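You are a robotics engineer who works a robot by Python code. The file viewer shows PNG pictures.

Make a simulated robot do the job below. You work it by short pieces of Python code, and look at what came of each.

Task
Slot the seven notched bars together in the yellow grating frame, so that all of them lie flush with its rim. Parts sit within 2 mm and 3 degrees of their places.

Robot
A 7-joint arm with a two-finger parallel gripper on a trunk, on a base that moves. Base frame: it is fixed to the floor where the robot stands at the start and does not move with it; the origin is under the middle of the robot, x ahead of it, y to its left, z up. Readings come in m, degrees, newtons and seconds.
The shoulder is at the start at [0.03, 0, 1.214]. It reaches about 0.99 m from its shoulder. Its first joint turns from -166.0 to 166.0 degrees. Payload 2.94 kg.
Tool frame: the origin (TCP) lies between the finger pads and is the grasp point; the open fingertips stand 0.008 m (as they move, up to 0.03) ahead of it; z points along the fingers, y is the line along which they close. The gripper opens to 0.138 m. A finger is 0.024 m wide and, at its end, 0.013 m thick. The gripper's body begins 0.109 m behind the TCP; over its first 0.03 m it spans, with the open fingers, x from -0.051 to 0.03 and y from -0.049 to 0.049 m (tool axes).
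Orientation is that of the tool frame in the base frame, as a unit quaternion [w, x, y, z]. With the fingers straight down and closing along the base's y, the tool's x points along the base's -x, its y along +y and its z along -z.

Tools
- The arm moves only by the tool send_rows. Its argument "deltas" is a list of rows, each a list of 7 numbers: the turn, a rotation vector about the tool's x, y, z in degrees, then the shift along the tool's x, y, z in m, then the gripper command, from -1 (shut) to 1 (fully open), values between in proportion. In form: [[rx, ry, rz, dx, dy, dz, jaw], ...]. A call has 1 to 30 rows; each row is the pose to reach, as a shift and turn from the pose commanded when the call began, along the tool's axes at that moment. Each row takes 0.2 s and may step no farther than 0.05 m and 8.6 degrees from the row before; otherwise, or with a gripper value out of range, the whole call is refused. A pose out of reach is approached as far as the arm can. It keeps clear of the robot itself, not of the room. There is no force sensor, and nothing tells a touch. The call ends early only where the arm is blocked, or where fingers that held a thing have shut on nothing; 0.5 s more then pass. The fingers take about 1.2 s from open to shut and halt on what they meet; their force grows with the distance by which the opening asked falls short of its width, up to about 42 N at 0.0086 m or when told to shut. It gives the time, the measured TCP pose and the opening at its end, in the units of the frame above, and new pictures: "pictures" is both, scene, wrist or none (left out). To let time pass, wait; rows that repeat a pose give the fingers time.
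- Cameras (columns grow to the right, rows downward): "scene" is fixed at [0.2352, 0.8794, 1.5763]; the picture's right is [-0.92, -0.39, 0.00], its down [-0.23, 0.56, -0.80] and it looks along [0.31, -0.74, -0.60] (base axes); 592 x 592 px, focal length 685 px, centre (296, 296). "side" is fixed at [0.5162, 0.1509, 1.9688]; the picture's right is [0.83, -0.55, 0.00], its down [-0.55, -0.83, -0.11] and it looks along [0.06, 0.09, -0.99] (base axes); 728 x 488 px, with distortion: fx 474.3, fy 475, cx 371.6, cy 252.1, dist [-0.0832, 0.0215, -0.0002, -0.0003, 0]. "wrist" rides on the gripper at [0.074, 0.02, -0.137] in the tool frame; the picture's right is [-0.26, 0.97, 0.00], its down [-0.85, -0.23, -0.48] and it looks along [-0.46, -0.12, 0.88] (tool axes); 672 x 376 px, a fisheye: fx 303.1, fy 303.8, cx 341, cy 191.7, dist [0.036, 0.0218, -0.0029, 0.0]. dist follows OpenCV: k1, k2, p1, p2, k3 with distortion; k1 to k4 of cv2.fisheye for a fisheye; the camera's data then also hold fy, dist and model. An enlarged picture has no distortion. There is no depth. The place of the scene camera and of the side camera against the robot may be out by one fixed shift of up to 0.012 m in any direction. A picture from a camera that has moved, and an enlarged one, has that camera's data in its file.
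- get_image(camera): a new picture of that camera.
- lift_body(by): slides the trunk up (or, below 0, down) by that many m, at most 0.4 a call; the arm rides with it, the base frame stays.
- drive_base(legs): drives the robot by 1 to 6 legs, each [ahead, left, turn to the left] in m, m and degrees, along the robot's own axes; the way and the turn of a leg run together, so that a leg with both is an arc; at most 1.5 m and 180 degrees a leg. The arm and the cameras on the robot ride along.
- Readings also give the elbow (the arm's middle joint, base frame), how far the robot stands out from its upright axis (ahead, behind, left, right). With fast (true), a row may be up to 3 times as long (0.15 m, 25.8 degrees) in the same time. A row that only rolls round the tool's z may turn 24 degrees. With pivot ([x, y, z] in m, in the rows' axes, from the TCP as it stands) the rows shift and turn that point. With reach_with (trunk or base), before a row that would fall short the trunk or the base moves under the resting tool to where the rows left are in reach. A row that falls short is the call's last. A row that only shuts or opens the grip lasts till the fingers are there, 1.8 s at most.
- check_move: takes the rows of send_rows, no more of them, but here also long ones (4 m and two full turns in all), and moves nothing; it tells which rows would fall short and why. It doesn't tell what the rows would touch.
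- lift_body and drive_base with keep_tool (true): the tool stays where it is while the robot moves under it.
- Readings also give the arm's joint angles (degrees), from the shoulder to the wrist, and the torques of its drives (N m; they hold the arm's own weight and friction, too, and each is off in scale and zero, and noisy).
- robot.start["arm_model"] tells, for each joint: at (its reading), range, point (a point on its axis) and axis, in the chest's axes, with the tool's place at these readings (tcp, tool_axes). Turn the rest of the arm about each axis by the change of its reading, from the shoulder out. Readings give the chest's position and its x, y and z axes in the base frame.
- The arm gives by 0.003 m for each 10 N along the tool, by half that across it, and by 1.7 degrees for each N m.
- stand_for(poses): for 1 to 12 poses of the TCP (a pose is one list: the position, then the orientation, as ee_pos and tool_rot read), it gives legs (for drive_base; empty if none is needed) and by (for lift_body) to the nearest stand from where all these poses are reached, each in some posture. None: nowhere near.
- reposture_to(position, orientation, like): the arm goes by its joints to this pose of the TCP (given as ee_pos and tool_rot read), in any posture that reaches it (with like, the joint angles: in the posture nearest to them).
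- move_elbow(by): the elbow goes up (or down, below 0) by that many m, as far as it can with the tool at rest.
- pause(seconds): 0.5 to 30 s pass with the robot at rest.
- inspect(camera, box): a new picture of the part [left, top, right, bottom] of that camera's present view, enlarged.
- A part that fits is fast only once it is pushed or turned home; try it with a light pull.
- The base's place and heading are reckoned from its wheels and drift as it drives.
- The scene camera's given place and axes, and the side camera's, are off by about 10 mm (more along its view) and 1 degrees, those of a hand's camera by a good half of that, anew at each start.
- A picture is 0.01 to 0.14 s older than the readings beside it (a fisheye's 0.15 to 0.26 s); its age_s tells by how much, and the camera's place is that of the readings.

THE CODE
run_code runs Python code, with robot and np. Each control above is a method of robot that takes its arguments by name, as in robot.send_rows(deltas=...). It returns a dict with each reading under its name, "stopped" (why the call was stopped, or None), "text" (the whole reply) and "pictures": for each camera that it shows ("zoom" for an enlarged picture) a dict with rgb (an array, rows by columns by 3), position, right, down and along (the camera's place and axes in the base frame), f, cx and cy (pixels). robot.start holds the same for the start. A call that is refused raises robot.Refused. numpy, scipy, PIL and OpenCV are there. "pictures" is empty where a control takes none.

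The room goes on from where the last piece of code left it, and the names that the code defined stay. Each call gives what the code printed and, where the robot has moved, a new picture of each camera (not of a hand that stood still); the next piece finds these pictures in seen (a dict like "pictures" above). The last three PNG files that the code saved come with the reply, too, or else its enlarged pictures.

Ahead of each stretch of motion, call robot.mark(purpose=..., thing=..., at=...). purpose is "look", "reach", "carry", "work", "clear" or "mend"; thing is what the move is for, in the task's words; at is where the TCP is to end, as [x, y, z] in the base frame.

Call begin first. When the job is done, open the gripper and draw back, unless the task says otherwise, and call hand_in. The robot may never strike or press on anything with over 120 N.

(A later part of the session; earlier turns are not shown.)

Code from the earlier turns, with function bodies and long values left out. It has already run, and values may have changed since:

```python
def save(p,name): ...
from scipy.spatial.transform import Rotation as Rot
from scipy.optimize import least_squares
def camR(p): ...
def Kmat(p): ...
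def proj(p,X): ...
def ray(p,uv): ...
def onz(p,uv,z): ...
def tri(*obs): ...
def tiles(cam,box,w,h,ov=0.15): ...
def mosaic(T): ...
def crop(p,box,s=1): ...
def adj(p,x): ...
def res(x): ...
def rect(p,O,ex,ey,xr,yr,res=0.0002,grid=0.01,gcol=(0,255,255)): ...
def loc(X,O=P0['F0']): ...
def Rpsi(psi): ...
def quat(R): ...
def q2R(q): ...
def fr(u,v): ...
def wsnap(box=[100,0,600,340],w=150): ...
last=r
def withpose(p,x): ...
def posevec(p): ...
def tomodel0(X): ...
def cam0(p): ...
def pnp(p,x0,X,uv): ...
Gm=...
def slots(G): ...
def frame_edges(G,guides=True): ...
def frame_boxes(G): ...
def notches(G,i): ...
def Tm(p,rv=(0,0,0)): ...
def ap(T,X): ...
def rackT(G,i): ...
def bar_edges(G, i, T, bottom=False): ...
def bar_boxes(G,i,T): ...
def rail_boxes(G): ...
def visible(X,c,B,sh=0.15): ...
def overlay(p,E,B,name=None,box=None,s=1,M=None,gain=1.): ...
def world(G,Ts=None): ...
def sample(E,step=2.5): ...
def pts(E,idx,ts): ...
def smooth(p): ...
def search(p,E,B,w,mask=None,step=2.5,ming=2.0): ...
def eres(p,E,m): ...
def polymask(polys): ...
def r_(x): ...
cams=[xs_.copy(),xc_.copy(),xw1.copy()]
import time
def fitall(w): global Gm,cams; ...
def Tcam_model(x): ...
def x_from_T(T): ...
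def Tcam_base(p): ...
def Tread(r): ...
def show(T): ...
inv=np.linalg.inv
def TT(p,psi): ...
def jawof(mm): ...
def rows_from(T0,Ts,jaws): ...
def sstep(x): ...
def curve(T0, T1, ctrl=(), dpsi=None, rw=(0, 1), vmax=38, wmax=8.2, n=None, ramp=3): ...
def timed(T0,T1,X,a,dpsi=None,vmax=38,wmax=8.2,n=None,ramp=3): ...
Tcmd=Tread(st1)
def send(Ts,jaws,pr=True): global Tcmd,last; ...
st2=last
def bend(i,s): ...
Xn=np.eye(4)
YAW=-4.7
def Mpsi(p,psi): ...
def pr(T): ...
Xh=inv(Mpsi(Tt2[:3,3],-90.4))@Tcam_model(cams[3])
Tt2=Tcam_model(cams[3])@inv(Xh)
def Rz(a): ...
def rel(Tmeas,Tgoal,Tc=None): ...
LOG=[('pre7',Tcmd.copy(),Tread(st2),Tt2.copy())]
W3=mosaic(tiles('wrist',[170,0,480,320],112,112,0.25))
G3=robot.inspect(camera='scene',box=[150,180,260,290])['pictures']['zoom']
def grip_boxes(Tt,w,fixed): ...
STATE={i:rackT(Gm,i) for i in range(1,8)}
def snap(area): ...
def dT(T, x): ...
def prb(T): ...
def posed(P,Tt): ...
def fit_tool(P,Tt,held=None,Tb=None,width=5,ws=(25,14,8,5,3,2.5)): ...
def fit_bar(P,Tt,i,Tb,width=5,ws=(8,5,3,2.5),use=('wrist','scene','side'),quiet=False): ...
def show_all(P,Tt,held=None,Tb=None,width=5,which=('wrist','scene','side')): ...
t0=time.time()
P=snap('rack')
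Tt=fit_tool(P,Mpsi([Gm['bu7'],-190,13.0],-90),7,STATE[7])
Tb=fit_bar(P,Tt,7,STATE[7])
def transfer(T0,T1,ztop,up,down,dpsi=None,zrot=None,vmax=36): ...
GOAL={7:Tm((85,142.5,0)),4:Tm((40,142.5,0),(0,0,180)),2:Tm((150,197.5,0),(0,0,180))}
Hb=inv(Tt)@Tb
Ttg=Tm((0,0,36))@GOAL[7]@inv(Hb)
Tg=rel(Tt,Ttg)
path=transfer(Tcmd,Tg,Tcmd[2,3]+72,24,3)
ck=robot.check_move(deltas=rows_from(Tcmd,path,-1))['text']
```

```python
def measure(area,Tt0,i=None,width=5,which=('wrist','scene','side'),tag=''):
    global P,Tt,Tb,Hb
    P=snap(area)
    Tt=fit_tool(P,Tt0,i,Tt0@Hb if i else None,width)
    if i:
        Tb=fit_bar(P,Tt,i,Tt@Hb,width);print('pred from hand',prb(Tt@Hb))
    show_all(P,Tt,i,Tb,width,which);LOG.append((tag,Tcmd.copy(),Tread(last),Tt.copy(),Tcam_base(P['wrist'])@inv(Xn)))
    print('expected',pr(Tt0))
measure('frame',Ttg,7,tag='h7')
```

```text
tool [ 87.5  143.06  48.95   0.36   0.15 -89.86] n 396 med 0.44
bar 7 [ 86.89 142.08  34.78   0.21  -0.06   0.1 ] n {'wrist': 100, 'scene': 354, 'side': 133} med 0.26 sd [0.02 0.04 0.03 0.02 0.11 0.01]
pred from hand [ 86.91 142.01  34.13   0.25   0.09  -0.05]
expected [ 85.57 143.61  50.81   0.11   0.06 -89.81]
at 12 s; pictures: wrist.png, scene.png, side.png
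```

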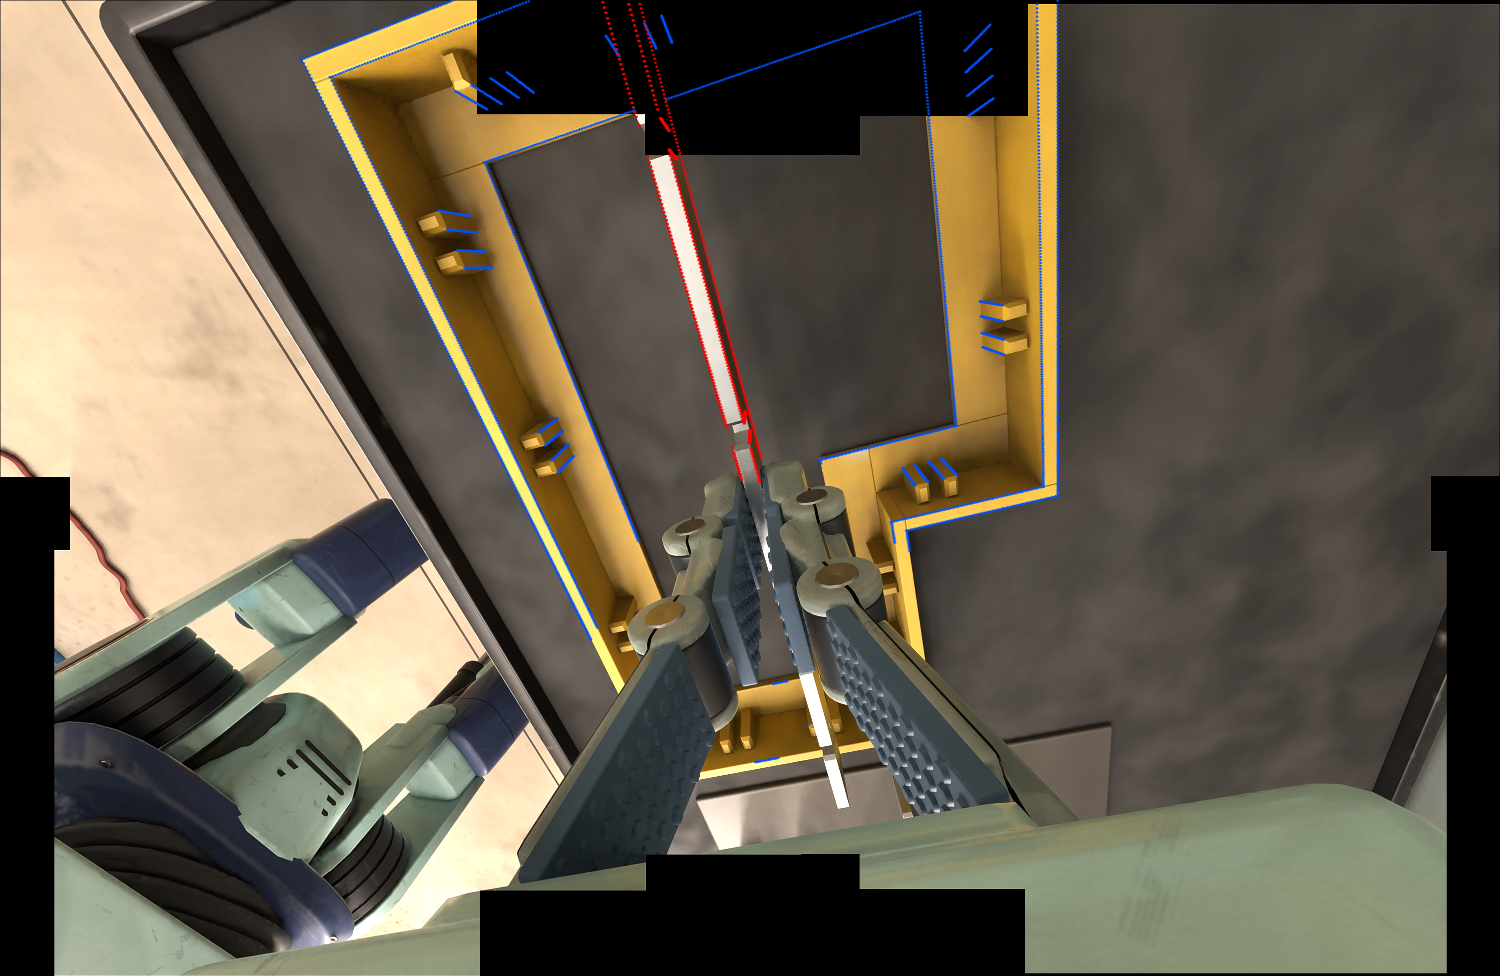

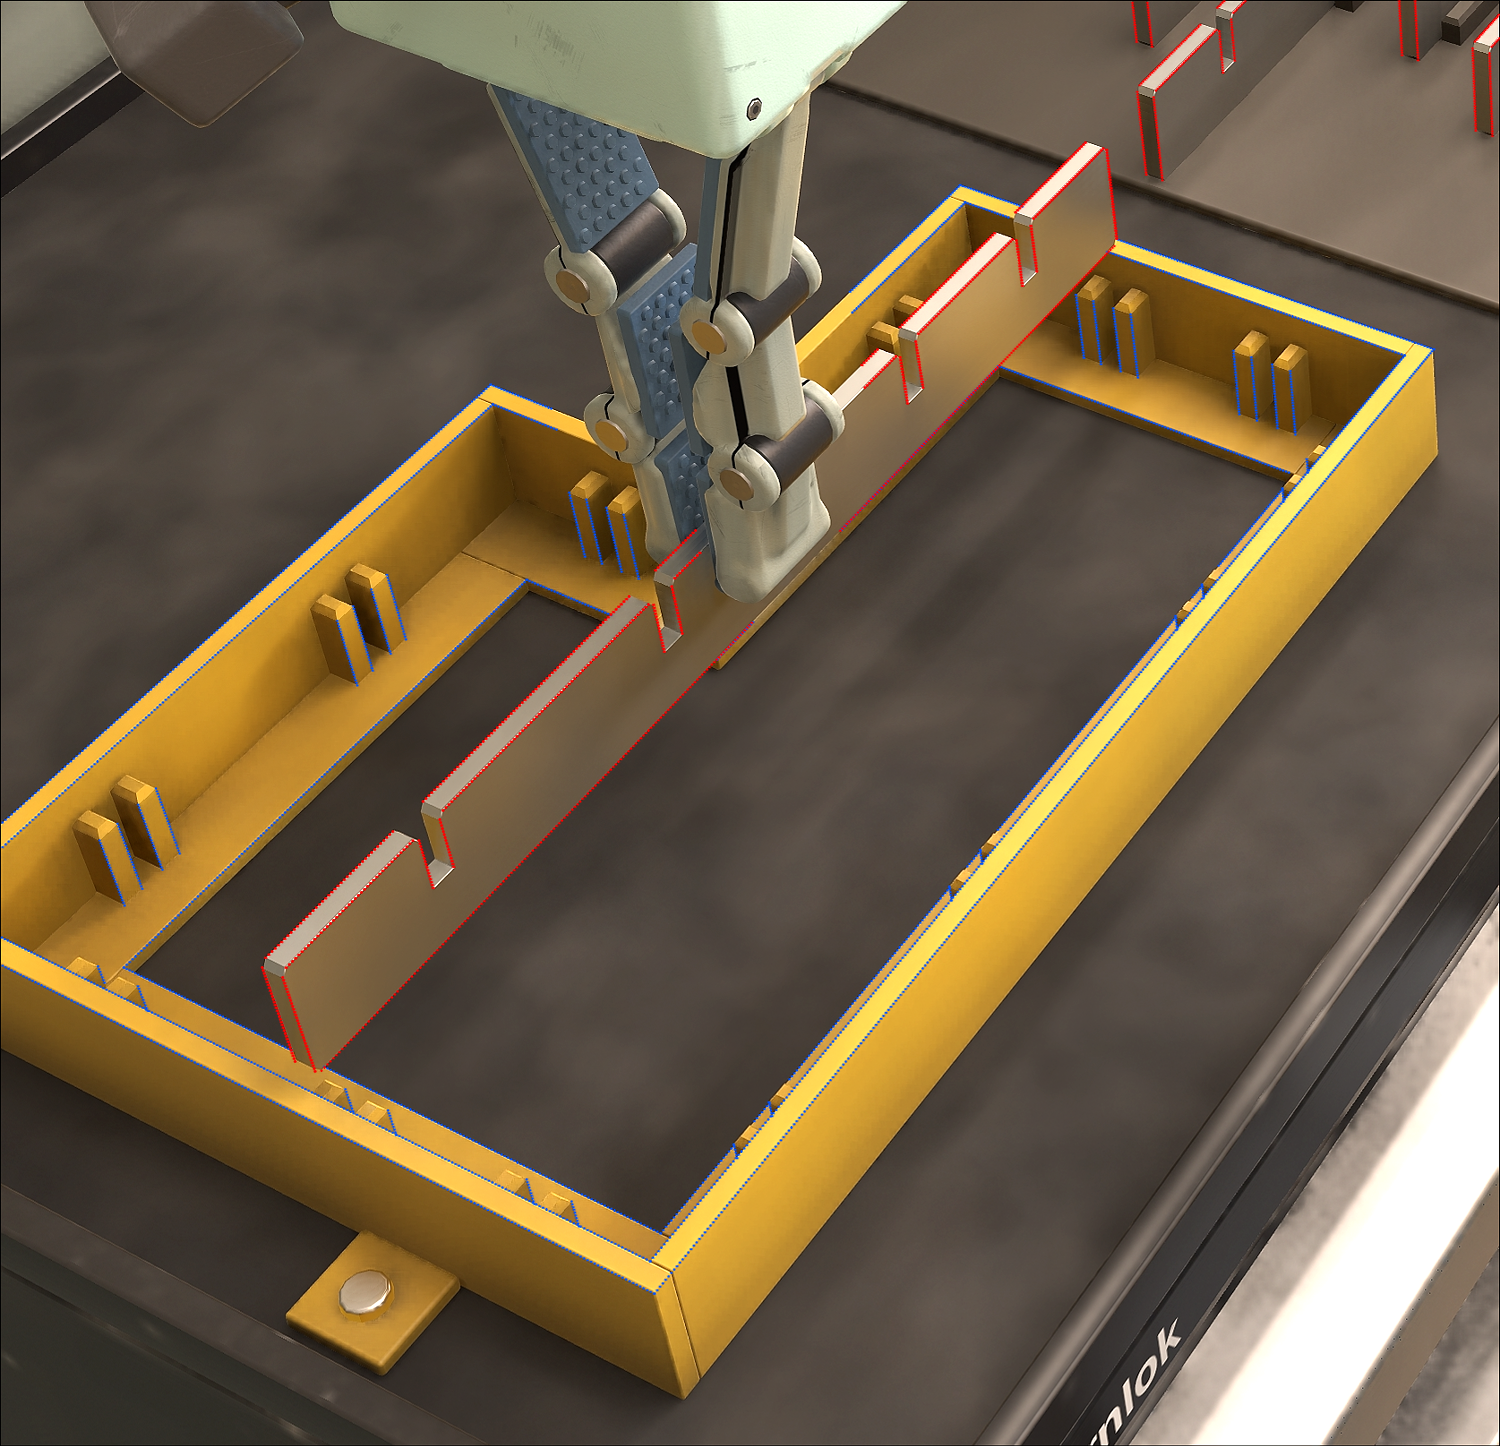

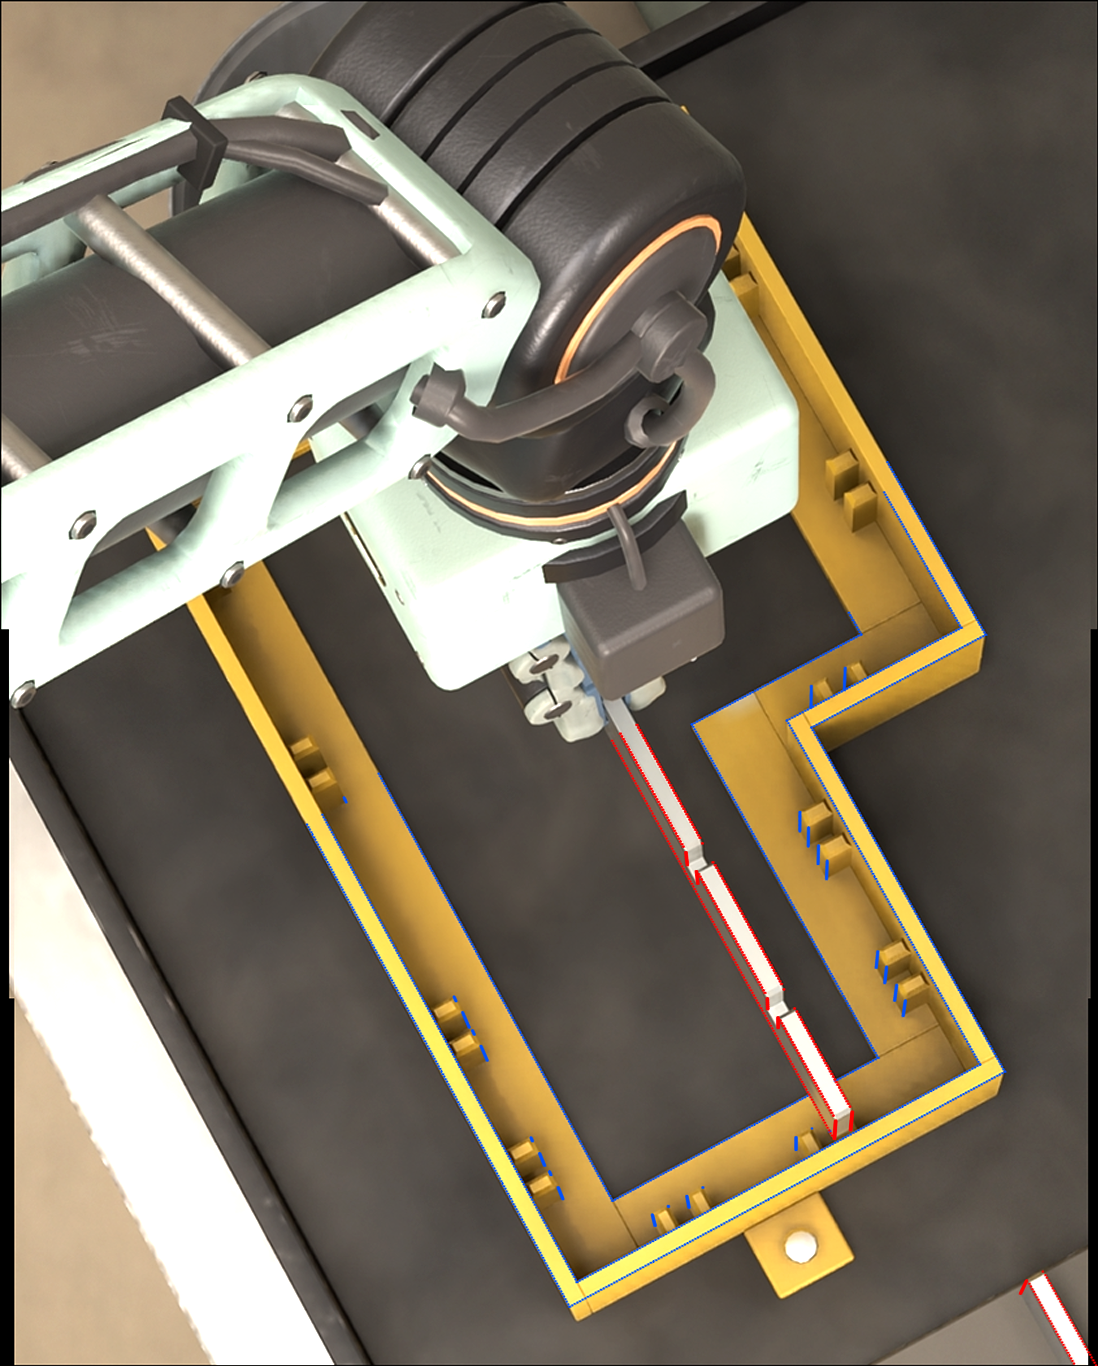

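```python
def bar_move(Tb,Tgoal):
    # commanded tool pose that takes the measured bar pose to Tgoal
    return rel(Tt,Tgoal@inv(Tb)@Tt)
def lower(Tg,fr,al):
    out=[];T0=Tcmd;rv=Rot.from_matrix(Tg[:3,:3]@T0[:3,:3].T).as_rotvec()
    for f,a in zip(fr,al):
        T=np.eye(4);T[:3,3]=T0[:3,3]+(Tg[:3,3]-T0[:3,3])*[a,a,f];T[:3,:3]=Rot.from_rotvec(rv*a).as_matrix()@T0[:3,:3];out.append(T)
    return out
Hb=inv(Tt)@Tb
goal=Tm((0,0,24.5))@GOAL[7];Tg=bar_move(Tb,goal)
send(lower(Tg,[.15,.55,1],[1,1,1]),-1)
measure('frame',goal@inv(Hb),7,which=['scene'],tag='m7')
```

```text
time: 13.3
ee_pos: [0.6271, 0.433, 1.0317]
tool_rot: [0.0, 0.734, 0.679, -0.005]
width: 0.0048
joint angles: [-29.9, 35.5, -13.3, 92.6, 9.3, 53.5, 108.0]
joint torques: [0.51, -19.8, -1.28, -8.06, -0.04, -0.08, 0.06]
elbow: [0.3391, 0.3609, 1.4863]
joints allow a turn about the tool's z of: [100.0, -330.0]
trunk travel left (down, up): [-0.434, 0.019]
robot x, y, heading: [0.1008, 0.2463, 0.3]
stands out: [0.579, 0.283, 0.283, 0.283]
chest position: [0.1007, 0.2486, 1.2137]
chest axes: [[1.0, 0.0036, -0.0003], [-0.0036, 1.0, 0.0], [0.0003, 0.0, 1.0]]
read-cmd [-1.14  1.63 -2.19] [-0.23  0.17  0.02]
tool [ 84.57 143.67  37.93   0.03   0.35 -89.91] n 386 med 0.47
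bar 7 [ 84.1  142.86  24.38   0.02   0.04   0.17] n {'wrist': 100, 'scene': 348, 'side': 133} med 0.25 sd [0.02 0.04 0.03 0.02 0.1  0.01]
pred from hand [ 83.91 142.62  23.77  -0.13   0.14   0.06]
expected [ 85.63 143.52  38.67   0.16   0.21 -89.96]
at 13 s; pictures: scene, wrist, side, scene.png
```

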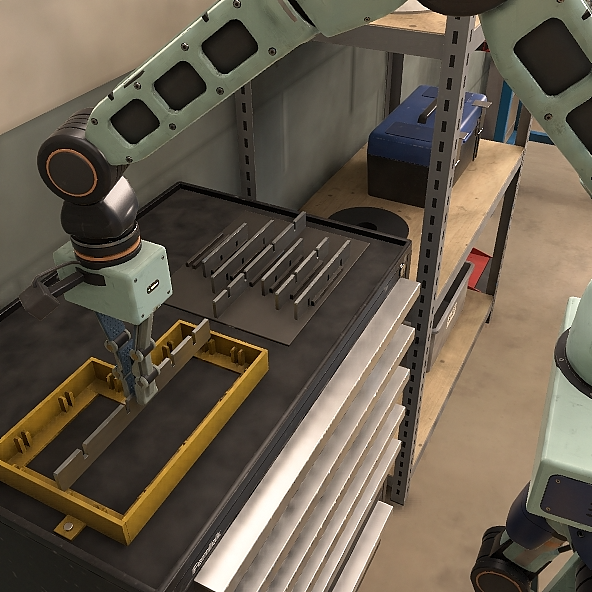

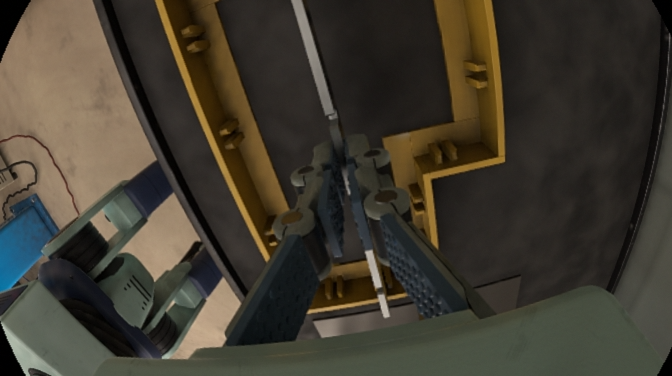

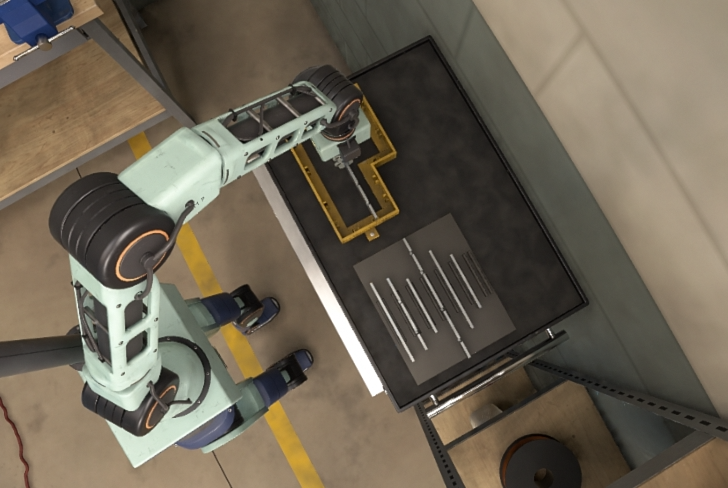

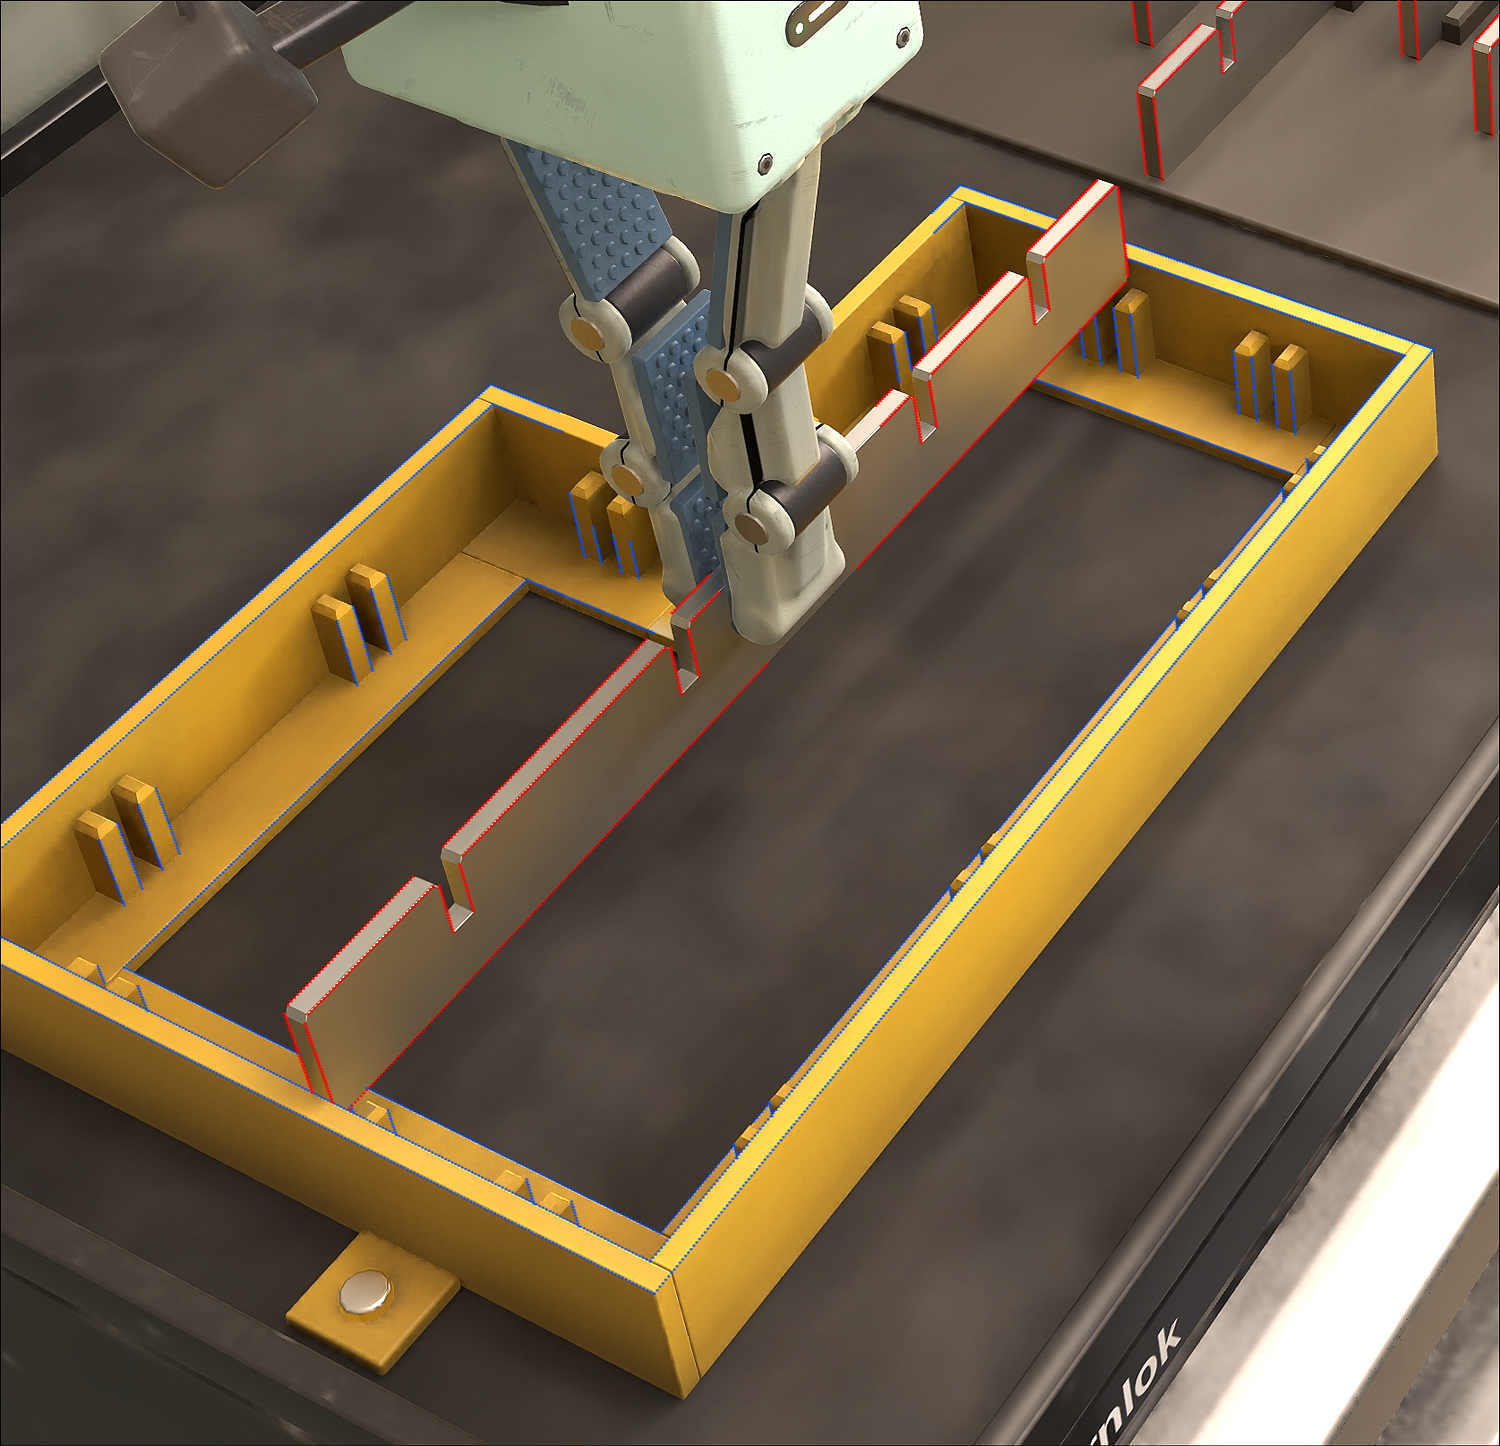

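```python
goal=Tm((-.2,0.1,-1.0))@GOAL[7]@Tm((0,0,0),(0,0,.04));Tg=bar_move(Tb,goal)
send(lower(Tg,[.05,.17,.35,.6,.85,1],[1]*6),-1)
measure('frame',GOAL[7]@inv(Hb),7,which=['scene'],tag='s7')
```

```text
time: 14.8
ee_pos: [0.6275, 0.432, 1.0081]
tool_rot: [0.0, 0.734, 0.679, -0.005]
width: 0.0048
joint angles: [-29.6, 37.7, -12.9, 93.3, 10.0, 50.6, 107.5]
joint torques: [-0.66, -18.37, -1.31, -8.36, -0.26, 0.07, 0.14]
elbow: [0.349, 0.3619, 1.4768]
joints allow a turn about the tool's z of: [100.0, -330.0]
trunk travel left (down, up): [-0.434, 0.019]
robot x, y, heading: [0.1008, 0.2463, 0.3]
stands out: [0.579, 0.283, 0.283, 0.283]
chest position: [0.1007, 0.2486, 1.2137]
chest axes: [[1.0, 0.0035, -0.0002], [-0.0035, 1.0, -0.0001], [0.0002, 0.0001, 1.0]]
read-cmd [-1.41  0.94 -0.41] [-0.21  0.21  0.14]
tool [ 85.48 143.75  15.74  -0.02   0.33 -89.98] n 406 med 0.46
bar 7 [ 84.82 143.17   0.25   0.05  -0.06   0.07] n {'wrist': 94, 'scene': 307, 'side': 132} med 0.24 sd [0.02 0.05 0.03 0.03 0.09 0.01]
pred from hand [ 84.82 142.68   1.58  -0.18   0.13  -0.02]
expected [ 85.63 143.52  14.17   0.16   0.21 -89.96]
at 15 s; pictures: scene, wrist, side, scene.png
```

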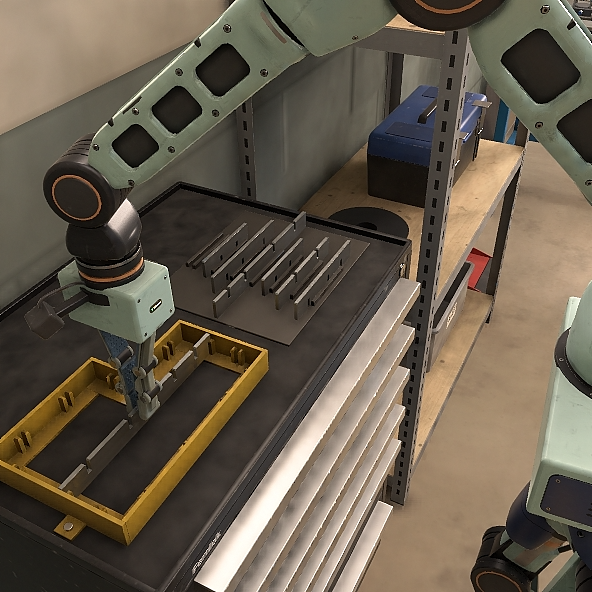

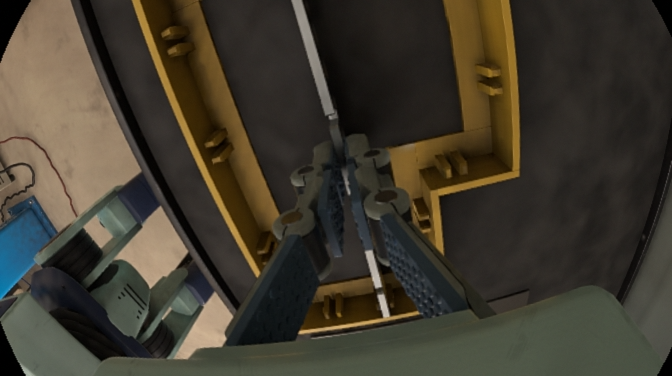

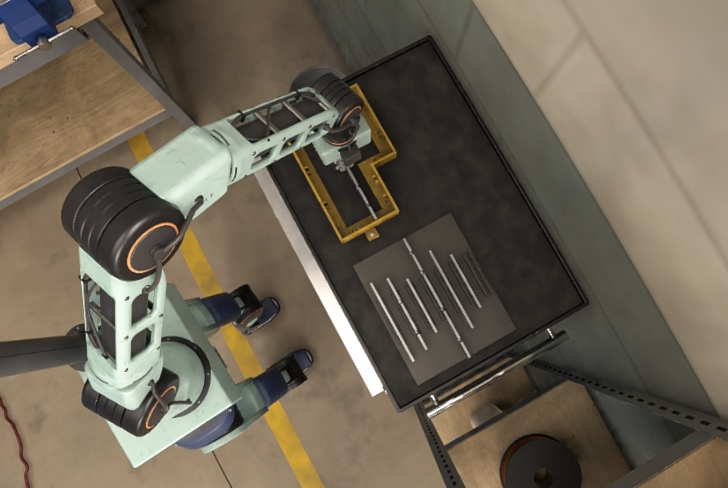

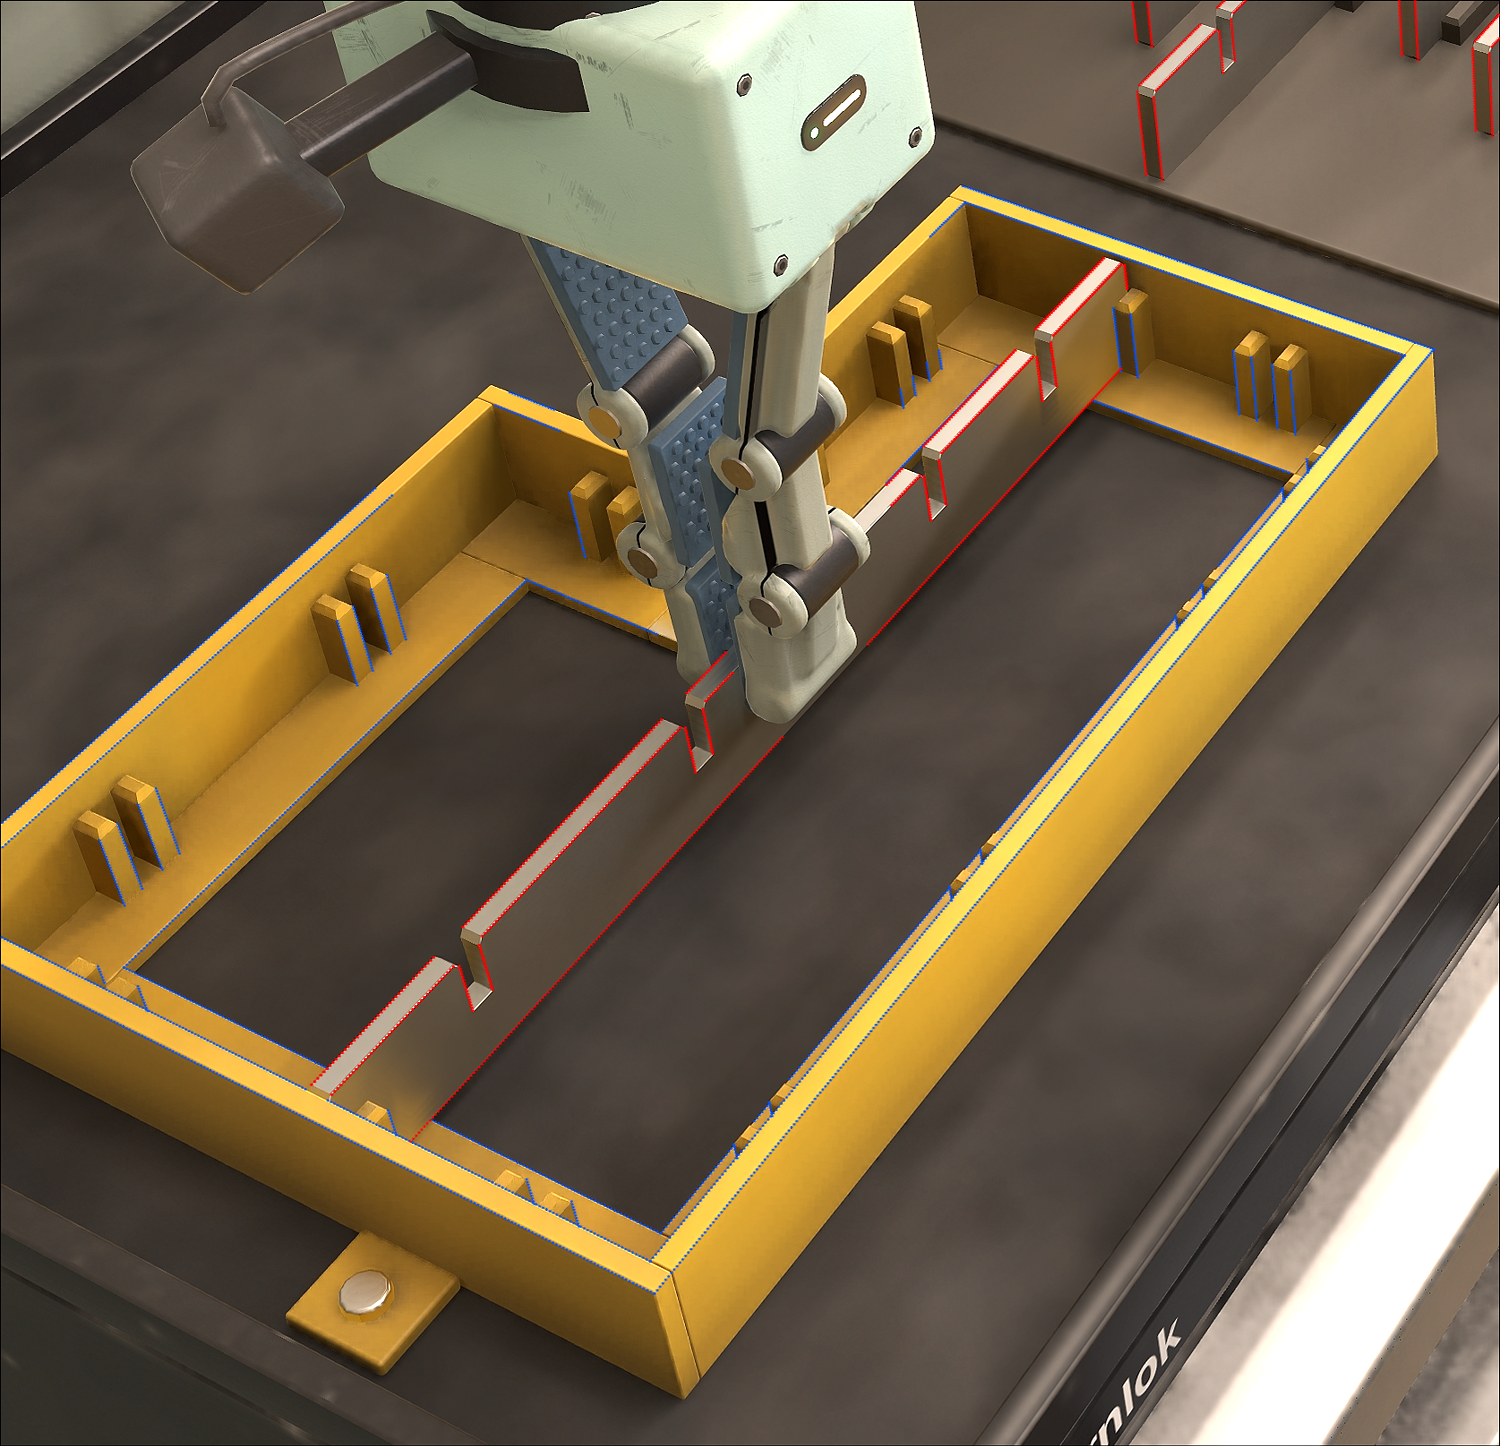

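```python
Tb=fit_bar(P,Tt,7,Tb,use=('scene','side'));STATE[7]=Tb
YAW=-4.6
Hrot=Hb[:3,:3].copy()   # bar in hand when gripped at model psi=-90
def Hideal(psi,off=0.):
    H=np.eye(4);H[:3,:3]=Hrot if psi<0 else Hrot@Rz(180);H[:3,3]=[0,-.6,14.];return H@Tm((0,-off,0))
def getlog(t): return [l for l in LOG if l[0]==t][-1]
def next_pick(i,psi,name,ref,off=0.,dpsi=None,prev='notched bar',adj=(0,0,0)):
    global Hb,Tte
    Hb=Hideal(psi,off);Tte=STATE[i]@inv(Hb);l=getlog(ref)
    Tg=rel(l[3],Tm(adj)@Tte,l[1]);print('grasp',pr(Tg))
    path=transfer(Tcmd,Tg,Tg[2,3]+58,16,20,dpsi,zrot=Tg[2,3]+34,vmax=40);print(len(path))
    ck=robot.check_move(deltas=rows_from(Tcmd,path[:30],jawof(22)))['text'];assert 'every row' in ck,ck
    robot.mark(purpose='clear',thing=prev,at=list(Tcmd[:3,3]/1000))
    send([Tcmd],jawof(22),False)
    robot.mark(purpose='reach',thing=name,at=list(Tg[:3,3]/1000))
    send(path+[Tg],[jawof(22)]*len(path)+[-1])
next_pick(4,-90,'second long notched bar','g7',prev='long notched bar')
measure('rack',Tte,4,which=['wrist'],tag='g4')
```

```text
bar 7 [ 84.91 143.1    0.12   0.02  -0.07   0.04] n {'scene': 307, 'side': 131} med 0.24 sd [0.07 0.07 0.1  0.05 0.09 0.03]
grasp [ 632.66   95.59 1007.36    0.1     0.31  -94.53]
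15
time: 19.9
ee_pos: [0.6315, 0.0968, 1.0072]
tool_rot: [-0.002, 0.734, 0.679, -0.002]
width: 0.0048
joint angles: [4.3, 37.3, -17.3, 95.1, 13.6, 50.0, 67.6]
joint torques: [0.3, -17.89, -1.42, -8.43, -0.04, -0.09, 0.11]
elbow: [0.3737, 0.22, 1.4782]
joints allow a turn about the tool's z of: [140.0, -290.0]
trunk travel left (down, up): [-0.434, 0.019]
robot x, y, heading: [0.1007, 0.2463, 0.3]
stands out: [0.585, 0.283, 0.283, 0.283]
chest position: [0.1004, 0.2485, 1.2137]
chest axes: [[1.0, 0.0035, 0.0], [-0.0035, 1.0, 0.0], [0.0, 0.0, 1.0]]
read-cmd [-1.16  1.21 -0.16] [-0.09  0.01  0.07]
tool [ 116.55 -190.86   13.91    0.33    0.22  -89.95] n 376 med 0.49
bar 4 [ 116.11 -190.11   -0.      0.      0.62    0.07] n {'wrist': 89, 'scene': 307, 'side': 69} med 0.25 sd [0.02 0.1  0.05 0.03 0.18 0.02]
pred from hand [ 115.89 -190.78   -0.09    0.17    0.02    0.01]
expected [ 115.6  -190.04   14.      0.16    0.21  -89.96]
at 20 s; pictures: scene, wrist, side, wrist.png
```

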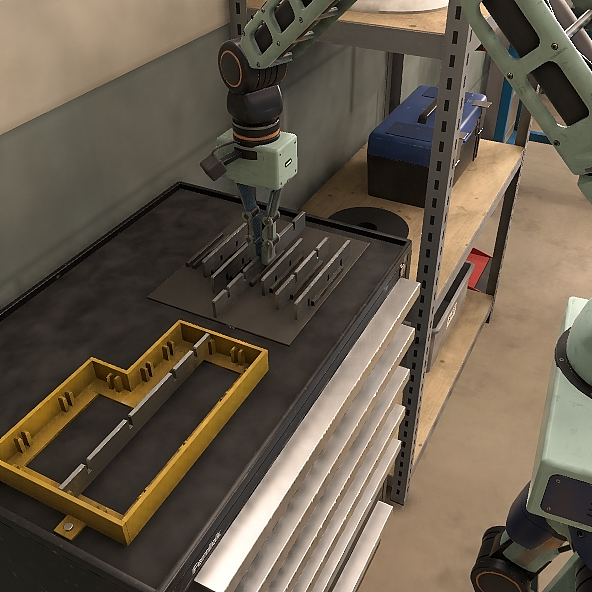

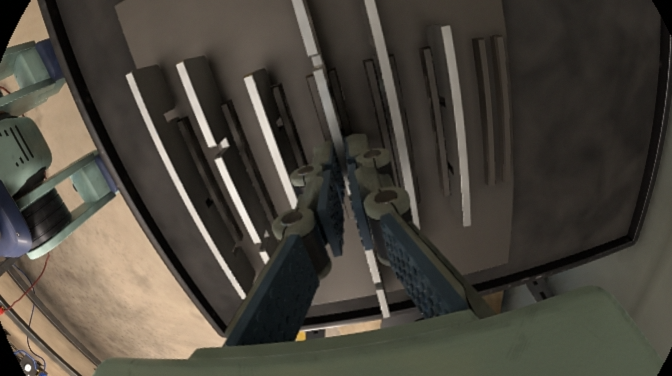

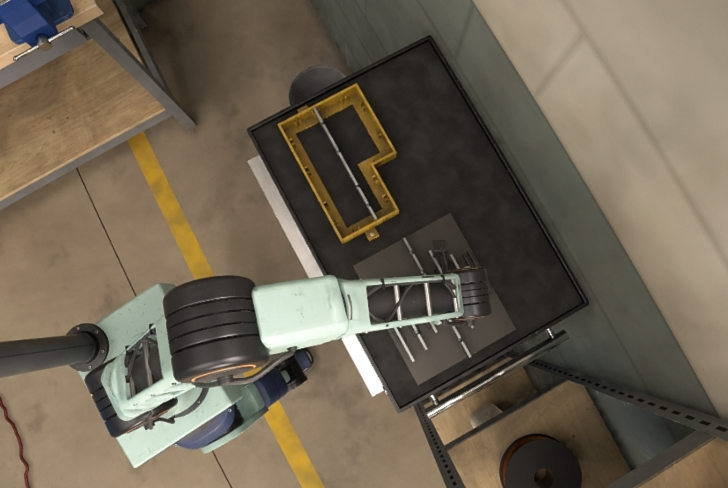

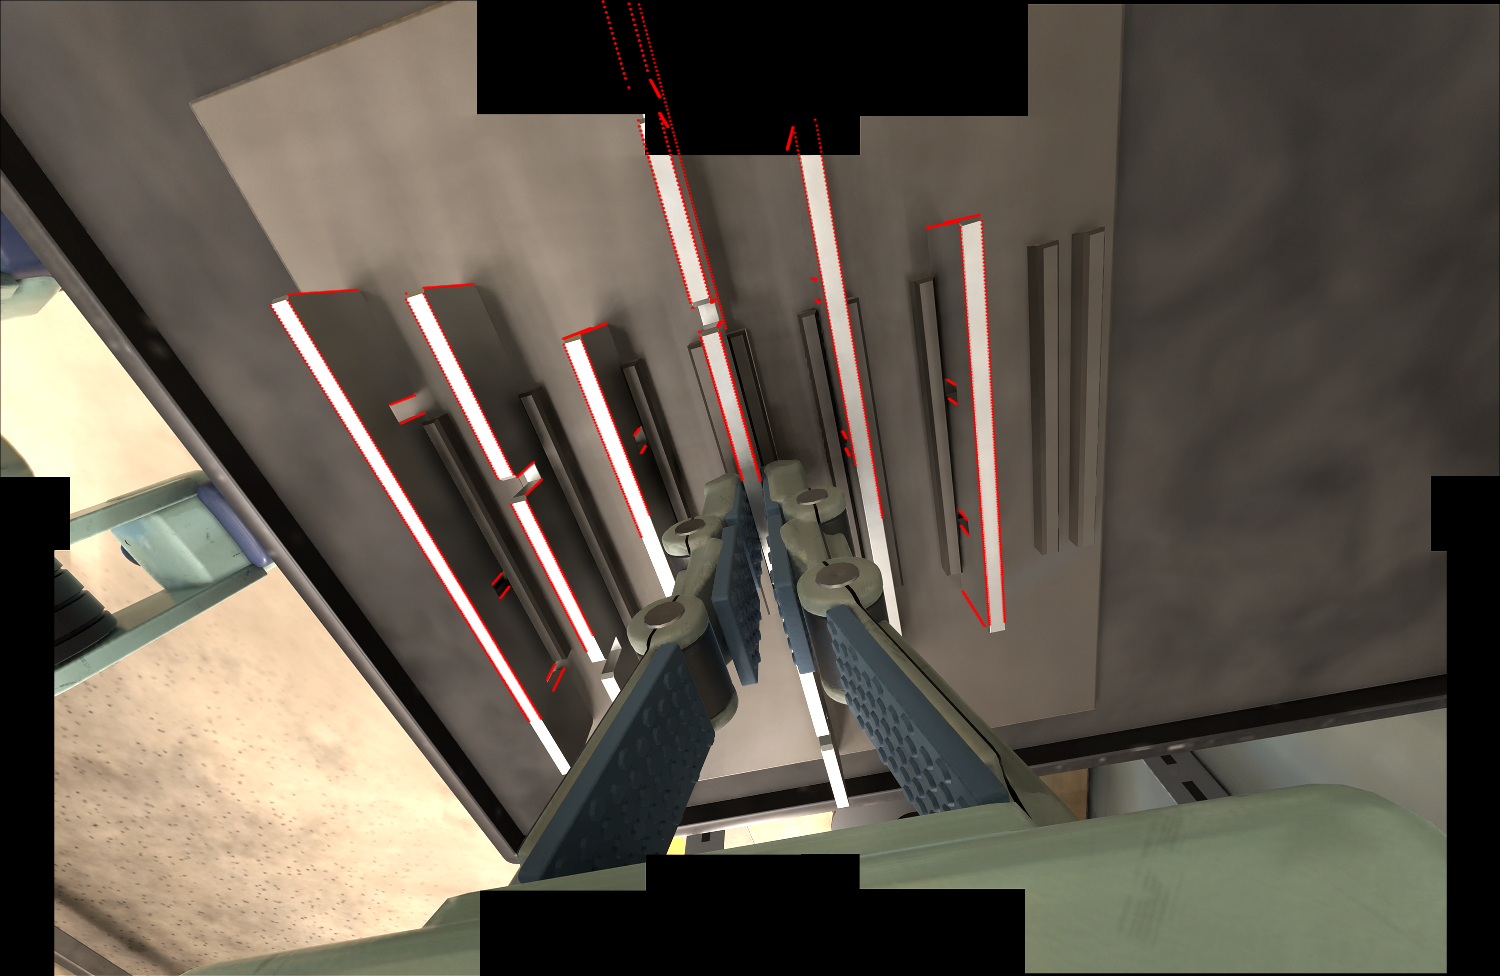

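```python
Cc=np.eye(4);Cc[:3,:3]=Rpsi(-90).T@Rot.from_rotvec([-.2,0,0],degrees=True).as_matrix()@Rpsi(-90);Cc[:3,3]=[0,-.55,0]
Xh=inv(Cc)@Xh;Tt=Tt@Cc;LOG=[(l[0],l[1],l[2],l[3]@Cc) for l in LOG];Hrot=Rpsi(-90).T
def Hideal(psi,off=0.):
    H=np.eye(4);H[:3,:3]=Rpsi(psi).T;H[:3,3]=[0,0,14.];return H@Tm((0,-off,0))
def offs():
    for l in LOG: print(l[0],'cmd',(l[1][:3,3]-Rz(YAW)@l[3][:3,3]).round(1),'read',(l[2][:3,3]-Rz(YAW)@l[3][:3,3]).round(1),'ang',(pr(l[1])-pr(l[3]))[3:].round(2))
offs()
def carry(i,name,dpsi=None,hover=36.,adj=(0,0,0),aadj=(0,0,0)):
    global Hb,Tte
    Hb=inv(Tt)@Tb;Tte=Tm((0,0,hover))@GOAL[i]@inv(Hb);Tg=rel(Tt,dT(Tte,np.r_[adj,aadj]));print(pr(Tg))
    path=transfer(Tcmd,Tg,Tcmd[2,3]+72,24,3,dpsi,zrot=Tcmd[2,3]+47);print(len(path))
    ck=robot.check_move(deltas=rows_from(Tcmd,path[::2]+path[-1:],-1))['text'];assert 'every row' in ck,ck
    robot.mark(purpose='carry',thing=name,at=list((Tg[:3,3]-[0,0,hover])/1000))
    send(path,-1)
Hb=inv(Tt)@Tb;Tte=Tm((0,0,36))@GOAL[4]@inv(Hb);Tg=rel(Tt,Tte)
path=transfer(Tcmd,Tg,Tcmd[2,3]+72,24,3,180,zrot=Tcmd[2,3]+47);print(len(path));print(np.array([pr(T) for T in path]));print(np.array(rows_from(Tcmd,path,-1))[-5:])
```

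```text
pre7 cmd [534.1 295.1 995. ] read [532.7 297.8 993.1] ang [ 0.2  0.  -4.4]
g7 cmd [533.2 294.2 993.4] read [530.7 296.7 994. ] ang [ 0.11  0.11 -4.56]
h7 cmd [531.9 295.1 995.2] read [532.3 296.2 993.3] ang [-0.12  0.02 -4.51]
m7 cmd [533.  294.9 996. ] read [531.8 296.5 993.8] ang [ 0.01 -0.1  -4.57]
s7 cmd [532.7 294.6 992.8] read [531.3 295.5 992.4] ang [ 0.04 -0.12 -4.62]
g4 cmd [532.3 295.1 993.4] read [531.2 296.3 993.3] ang [-0.03  0.09 -4.58]
27
[[ 632.66   95.59 1013.64    0.1     0.31  -94.53]
 [ 632.66   95.59 1029.31    0.1     0.31  -94.53]
 [ 631.86  101.12 1049.19    0.1     0.31  -94.53]
 [ 629.95  114.46 1061.08    0.06    0.35  -88.77]
 [ 627.98  128.12 1067.49    0.02    0.39  -80.71]
 [ 625.91  142.56 1071.84   -0.03    0.43  -72.65]
 [ 623.79  157.35 1074.82   -0.08    0.46  -64.59]
 [ 621.64  172.29 1076.86   -0.13    0.48  -56.54]
 [ 619.48  187.31 1078.19   -0.17    0.5   -48.48]
 [ 617.32  202.37 1078.97   -0.21    0.51  -40.42]
 [ 615.16  217.45 1079.32   -0.25    0.52  -32.36]
 [ 612.99  232.53 1079.36   -0.28    0.52  -24.3 ]
 [ 610.83  247.61 1079.36   -0.31    0.52  -16.25]
 [ 608.66  262.69 1079.36   -0.33    0.52   -8.19]
 [ 606.49  277.77 1079.36   -0.35    0.51   -0.13]
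 [ 604.33  292.85 1079.36   -0.36    0.5     7.93]
 [ 602.16  307.94 1079.35   -0.36    0.49   15.98]
 [ 600.    323.02 1079.2    -0.36    0.48   24.04]
 [ 597.83  338.09 1078.77   -0.35    0.47   32.1 ]
 [ 595.67  353.15 1077.98   -0.33    0.47   40.16]
 [ 593.51  368.18 1076.75   -0.31    0.47   48.22]
 [ 591.36  383.15 1074.91   -0.28    0.47   56.27]
 [ 589.23  397.99 1072.19   -0.25    0.47   64.33]
 [ 587.15  412.5  1068.07   -0.21    0.48   72.39]
 [ 585.22  425.96 1061.31   -0.17    0.5    80.45]
 [ 584.01  434.37 1049.59   -0.15    0.51   85.4 ]
 [ 583.96  434.69 1043.36   -0.15    0.51   85.4 ]]
[[   0.531     0.0881 -158.8561    0.2981   -0.0675   -0.0641   -1.    ]
 [   0.4956    0.1558 -166.9137    0.3124   -0.0707   -0.0599   -1.    ]
 [   0.4475    0.2306 -174.9712    0.3257   -0.0737   -0.0531   -1.    ]
 [   0.4109    0.2802 -179.9305    0.3339   -0.0755   -0.0414   -1.    ]
 [   0.4109    0.2802 -179.9305    0.3342   -0.0755   -0.0351   -1.    ]]
at 20 s; pictures: none, as the robot has not moved
```

```python
def rows_from(T0,Ts,jaws):
    Ti=inv(T0);out=[];pv=np.zeros(3)
    for T,j in zip(Ts,np.broadcast_to(jaws,len(Ts))):
        D=Ti@T;rv=Rot.from_matrix(D[:3,:3]).as_rotvec(degrees=True);n=np.linalg.norm(rv)
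        if n>90 and rv@pv<0: rv=rv*(1-360/n)
        pv=rv;out.append([*map(float,rv),*map(float,D[:3,3]/1000),float(j)])
    return out
def unroll(T): # take out the lean about the tool's x
    U=T.copy();x=T[:3,0];y=np.cross([0,0,-1.],x);y/=np.linalg.norm(y);U[:3,:3]=np.c_[x,y,np.cross(x,y)];return U
def carry(i,name,dpsi,hover=36.,adj=(0,0,0),ayaw=0):
    global Hb,Tte
    Hb=inv(Tt)@Tb;Tte=unroll(Tm((0,0,hover))@GOAL[i]@inv(Hb));Tg=rel(Tt,Tm(adj)@Tte)
    Tg[:3,:3]=Rz(pr(Tg)[5]-pr(Tcmd)[5]+ayaw)@Tcmd[:3,:3];Tg=unroll(Tg);print(pr(Tg))
    path=transfer(Tcmd,Tg,Tcmd[2,3]+72,24,3,dpsi,zrot=Tcmd[2,3]+47);print(len(path))
    ck=robot.check_move(deltas=rows_from(Tcmd,path[::2]+path[-1:],-1))['text'];assert 'every row' in ck,ck
    robot.mark(purpose='carry',thing=name,at=list((Tg[:3,3]-[0,0,hover])/1000))
    send(path,-1)
carry(4,'second long notched bar',180)
measure('frame',Tte,4,tag='h4');Tb2=fit_bar(P,Tt,4,Tb,use=('scene','side'))
```

```text
[ 583.96  434.69 1043.36   -0.07    0.01   85.4 ]
27
time: 25.7
ee_pos: [0.5837, 0.4367, 1.0425]
tool_rot: [-0.001, -0.678, 0.735, 0.004]
width: 0.0048
joint angles: [-3.3, 30.7, 24.7, 101.7, -15.5, 51.2, -50.4]
joint torques: [0.1, -16.94, 2.97, -7.98, 0.0, 0.1, 0.01]
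elbow: [0.3408, 0.2727, 1.5094]
joints allow a turn about the tool's z of: [280.0, -160.0]
trunk travel left (down, up): [-0.434, 0.019]
robot x, y, heading: [0.1008, 0.2463, 0.3]
stands out: [0.538, 0.283, 0.283, 0.283]
chest position: [0.1009, 0.2475, 1.2144]
chest axes: [[1.0, 0.0035, -0.0003], [-0.0035, 1.0, 0.0001], [0.0003, -0.0001, 1.0]]
read-cmd [-0.26  2.01 -0.86] [ 0.33  0.39 -0.02]
tool [ 39.64 145.34  49.61  -0.01   0.63  89.88] n 583 med 0.25
bar 4 [ 39.44 144.13  34.88   0.28  -0.21 179.94] n {'wrist': 103, 'scene': 348, 'side': 85} med 0.23 sd [0.03 0.05 0.05 0.03 0.09 0.02]
pred from hand [ 39.32 144.62  35.7    0.12   0.23 179.89]
expected [ 40.26 143.25  49.91  -0.13   0.    89.98]
bar 4 [ 39.54 144.02  34.74   0.25  -0.25 179.92] n {'scene': 348, 'side': 85} med 0.2 sd [0.08 0.09 0.12 0.05 0.09 0.03]
at 26 s; pictures: scene, wrist, side, wrist.png, scene.png, side.png
```

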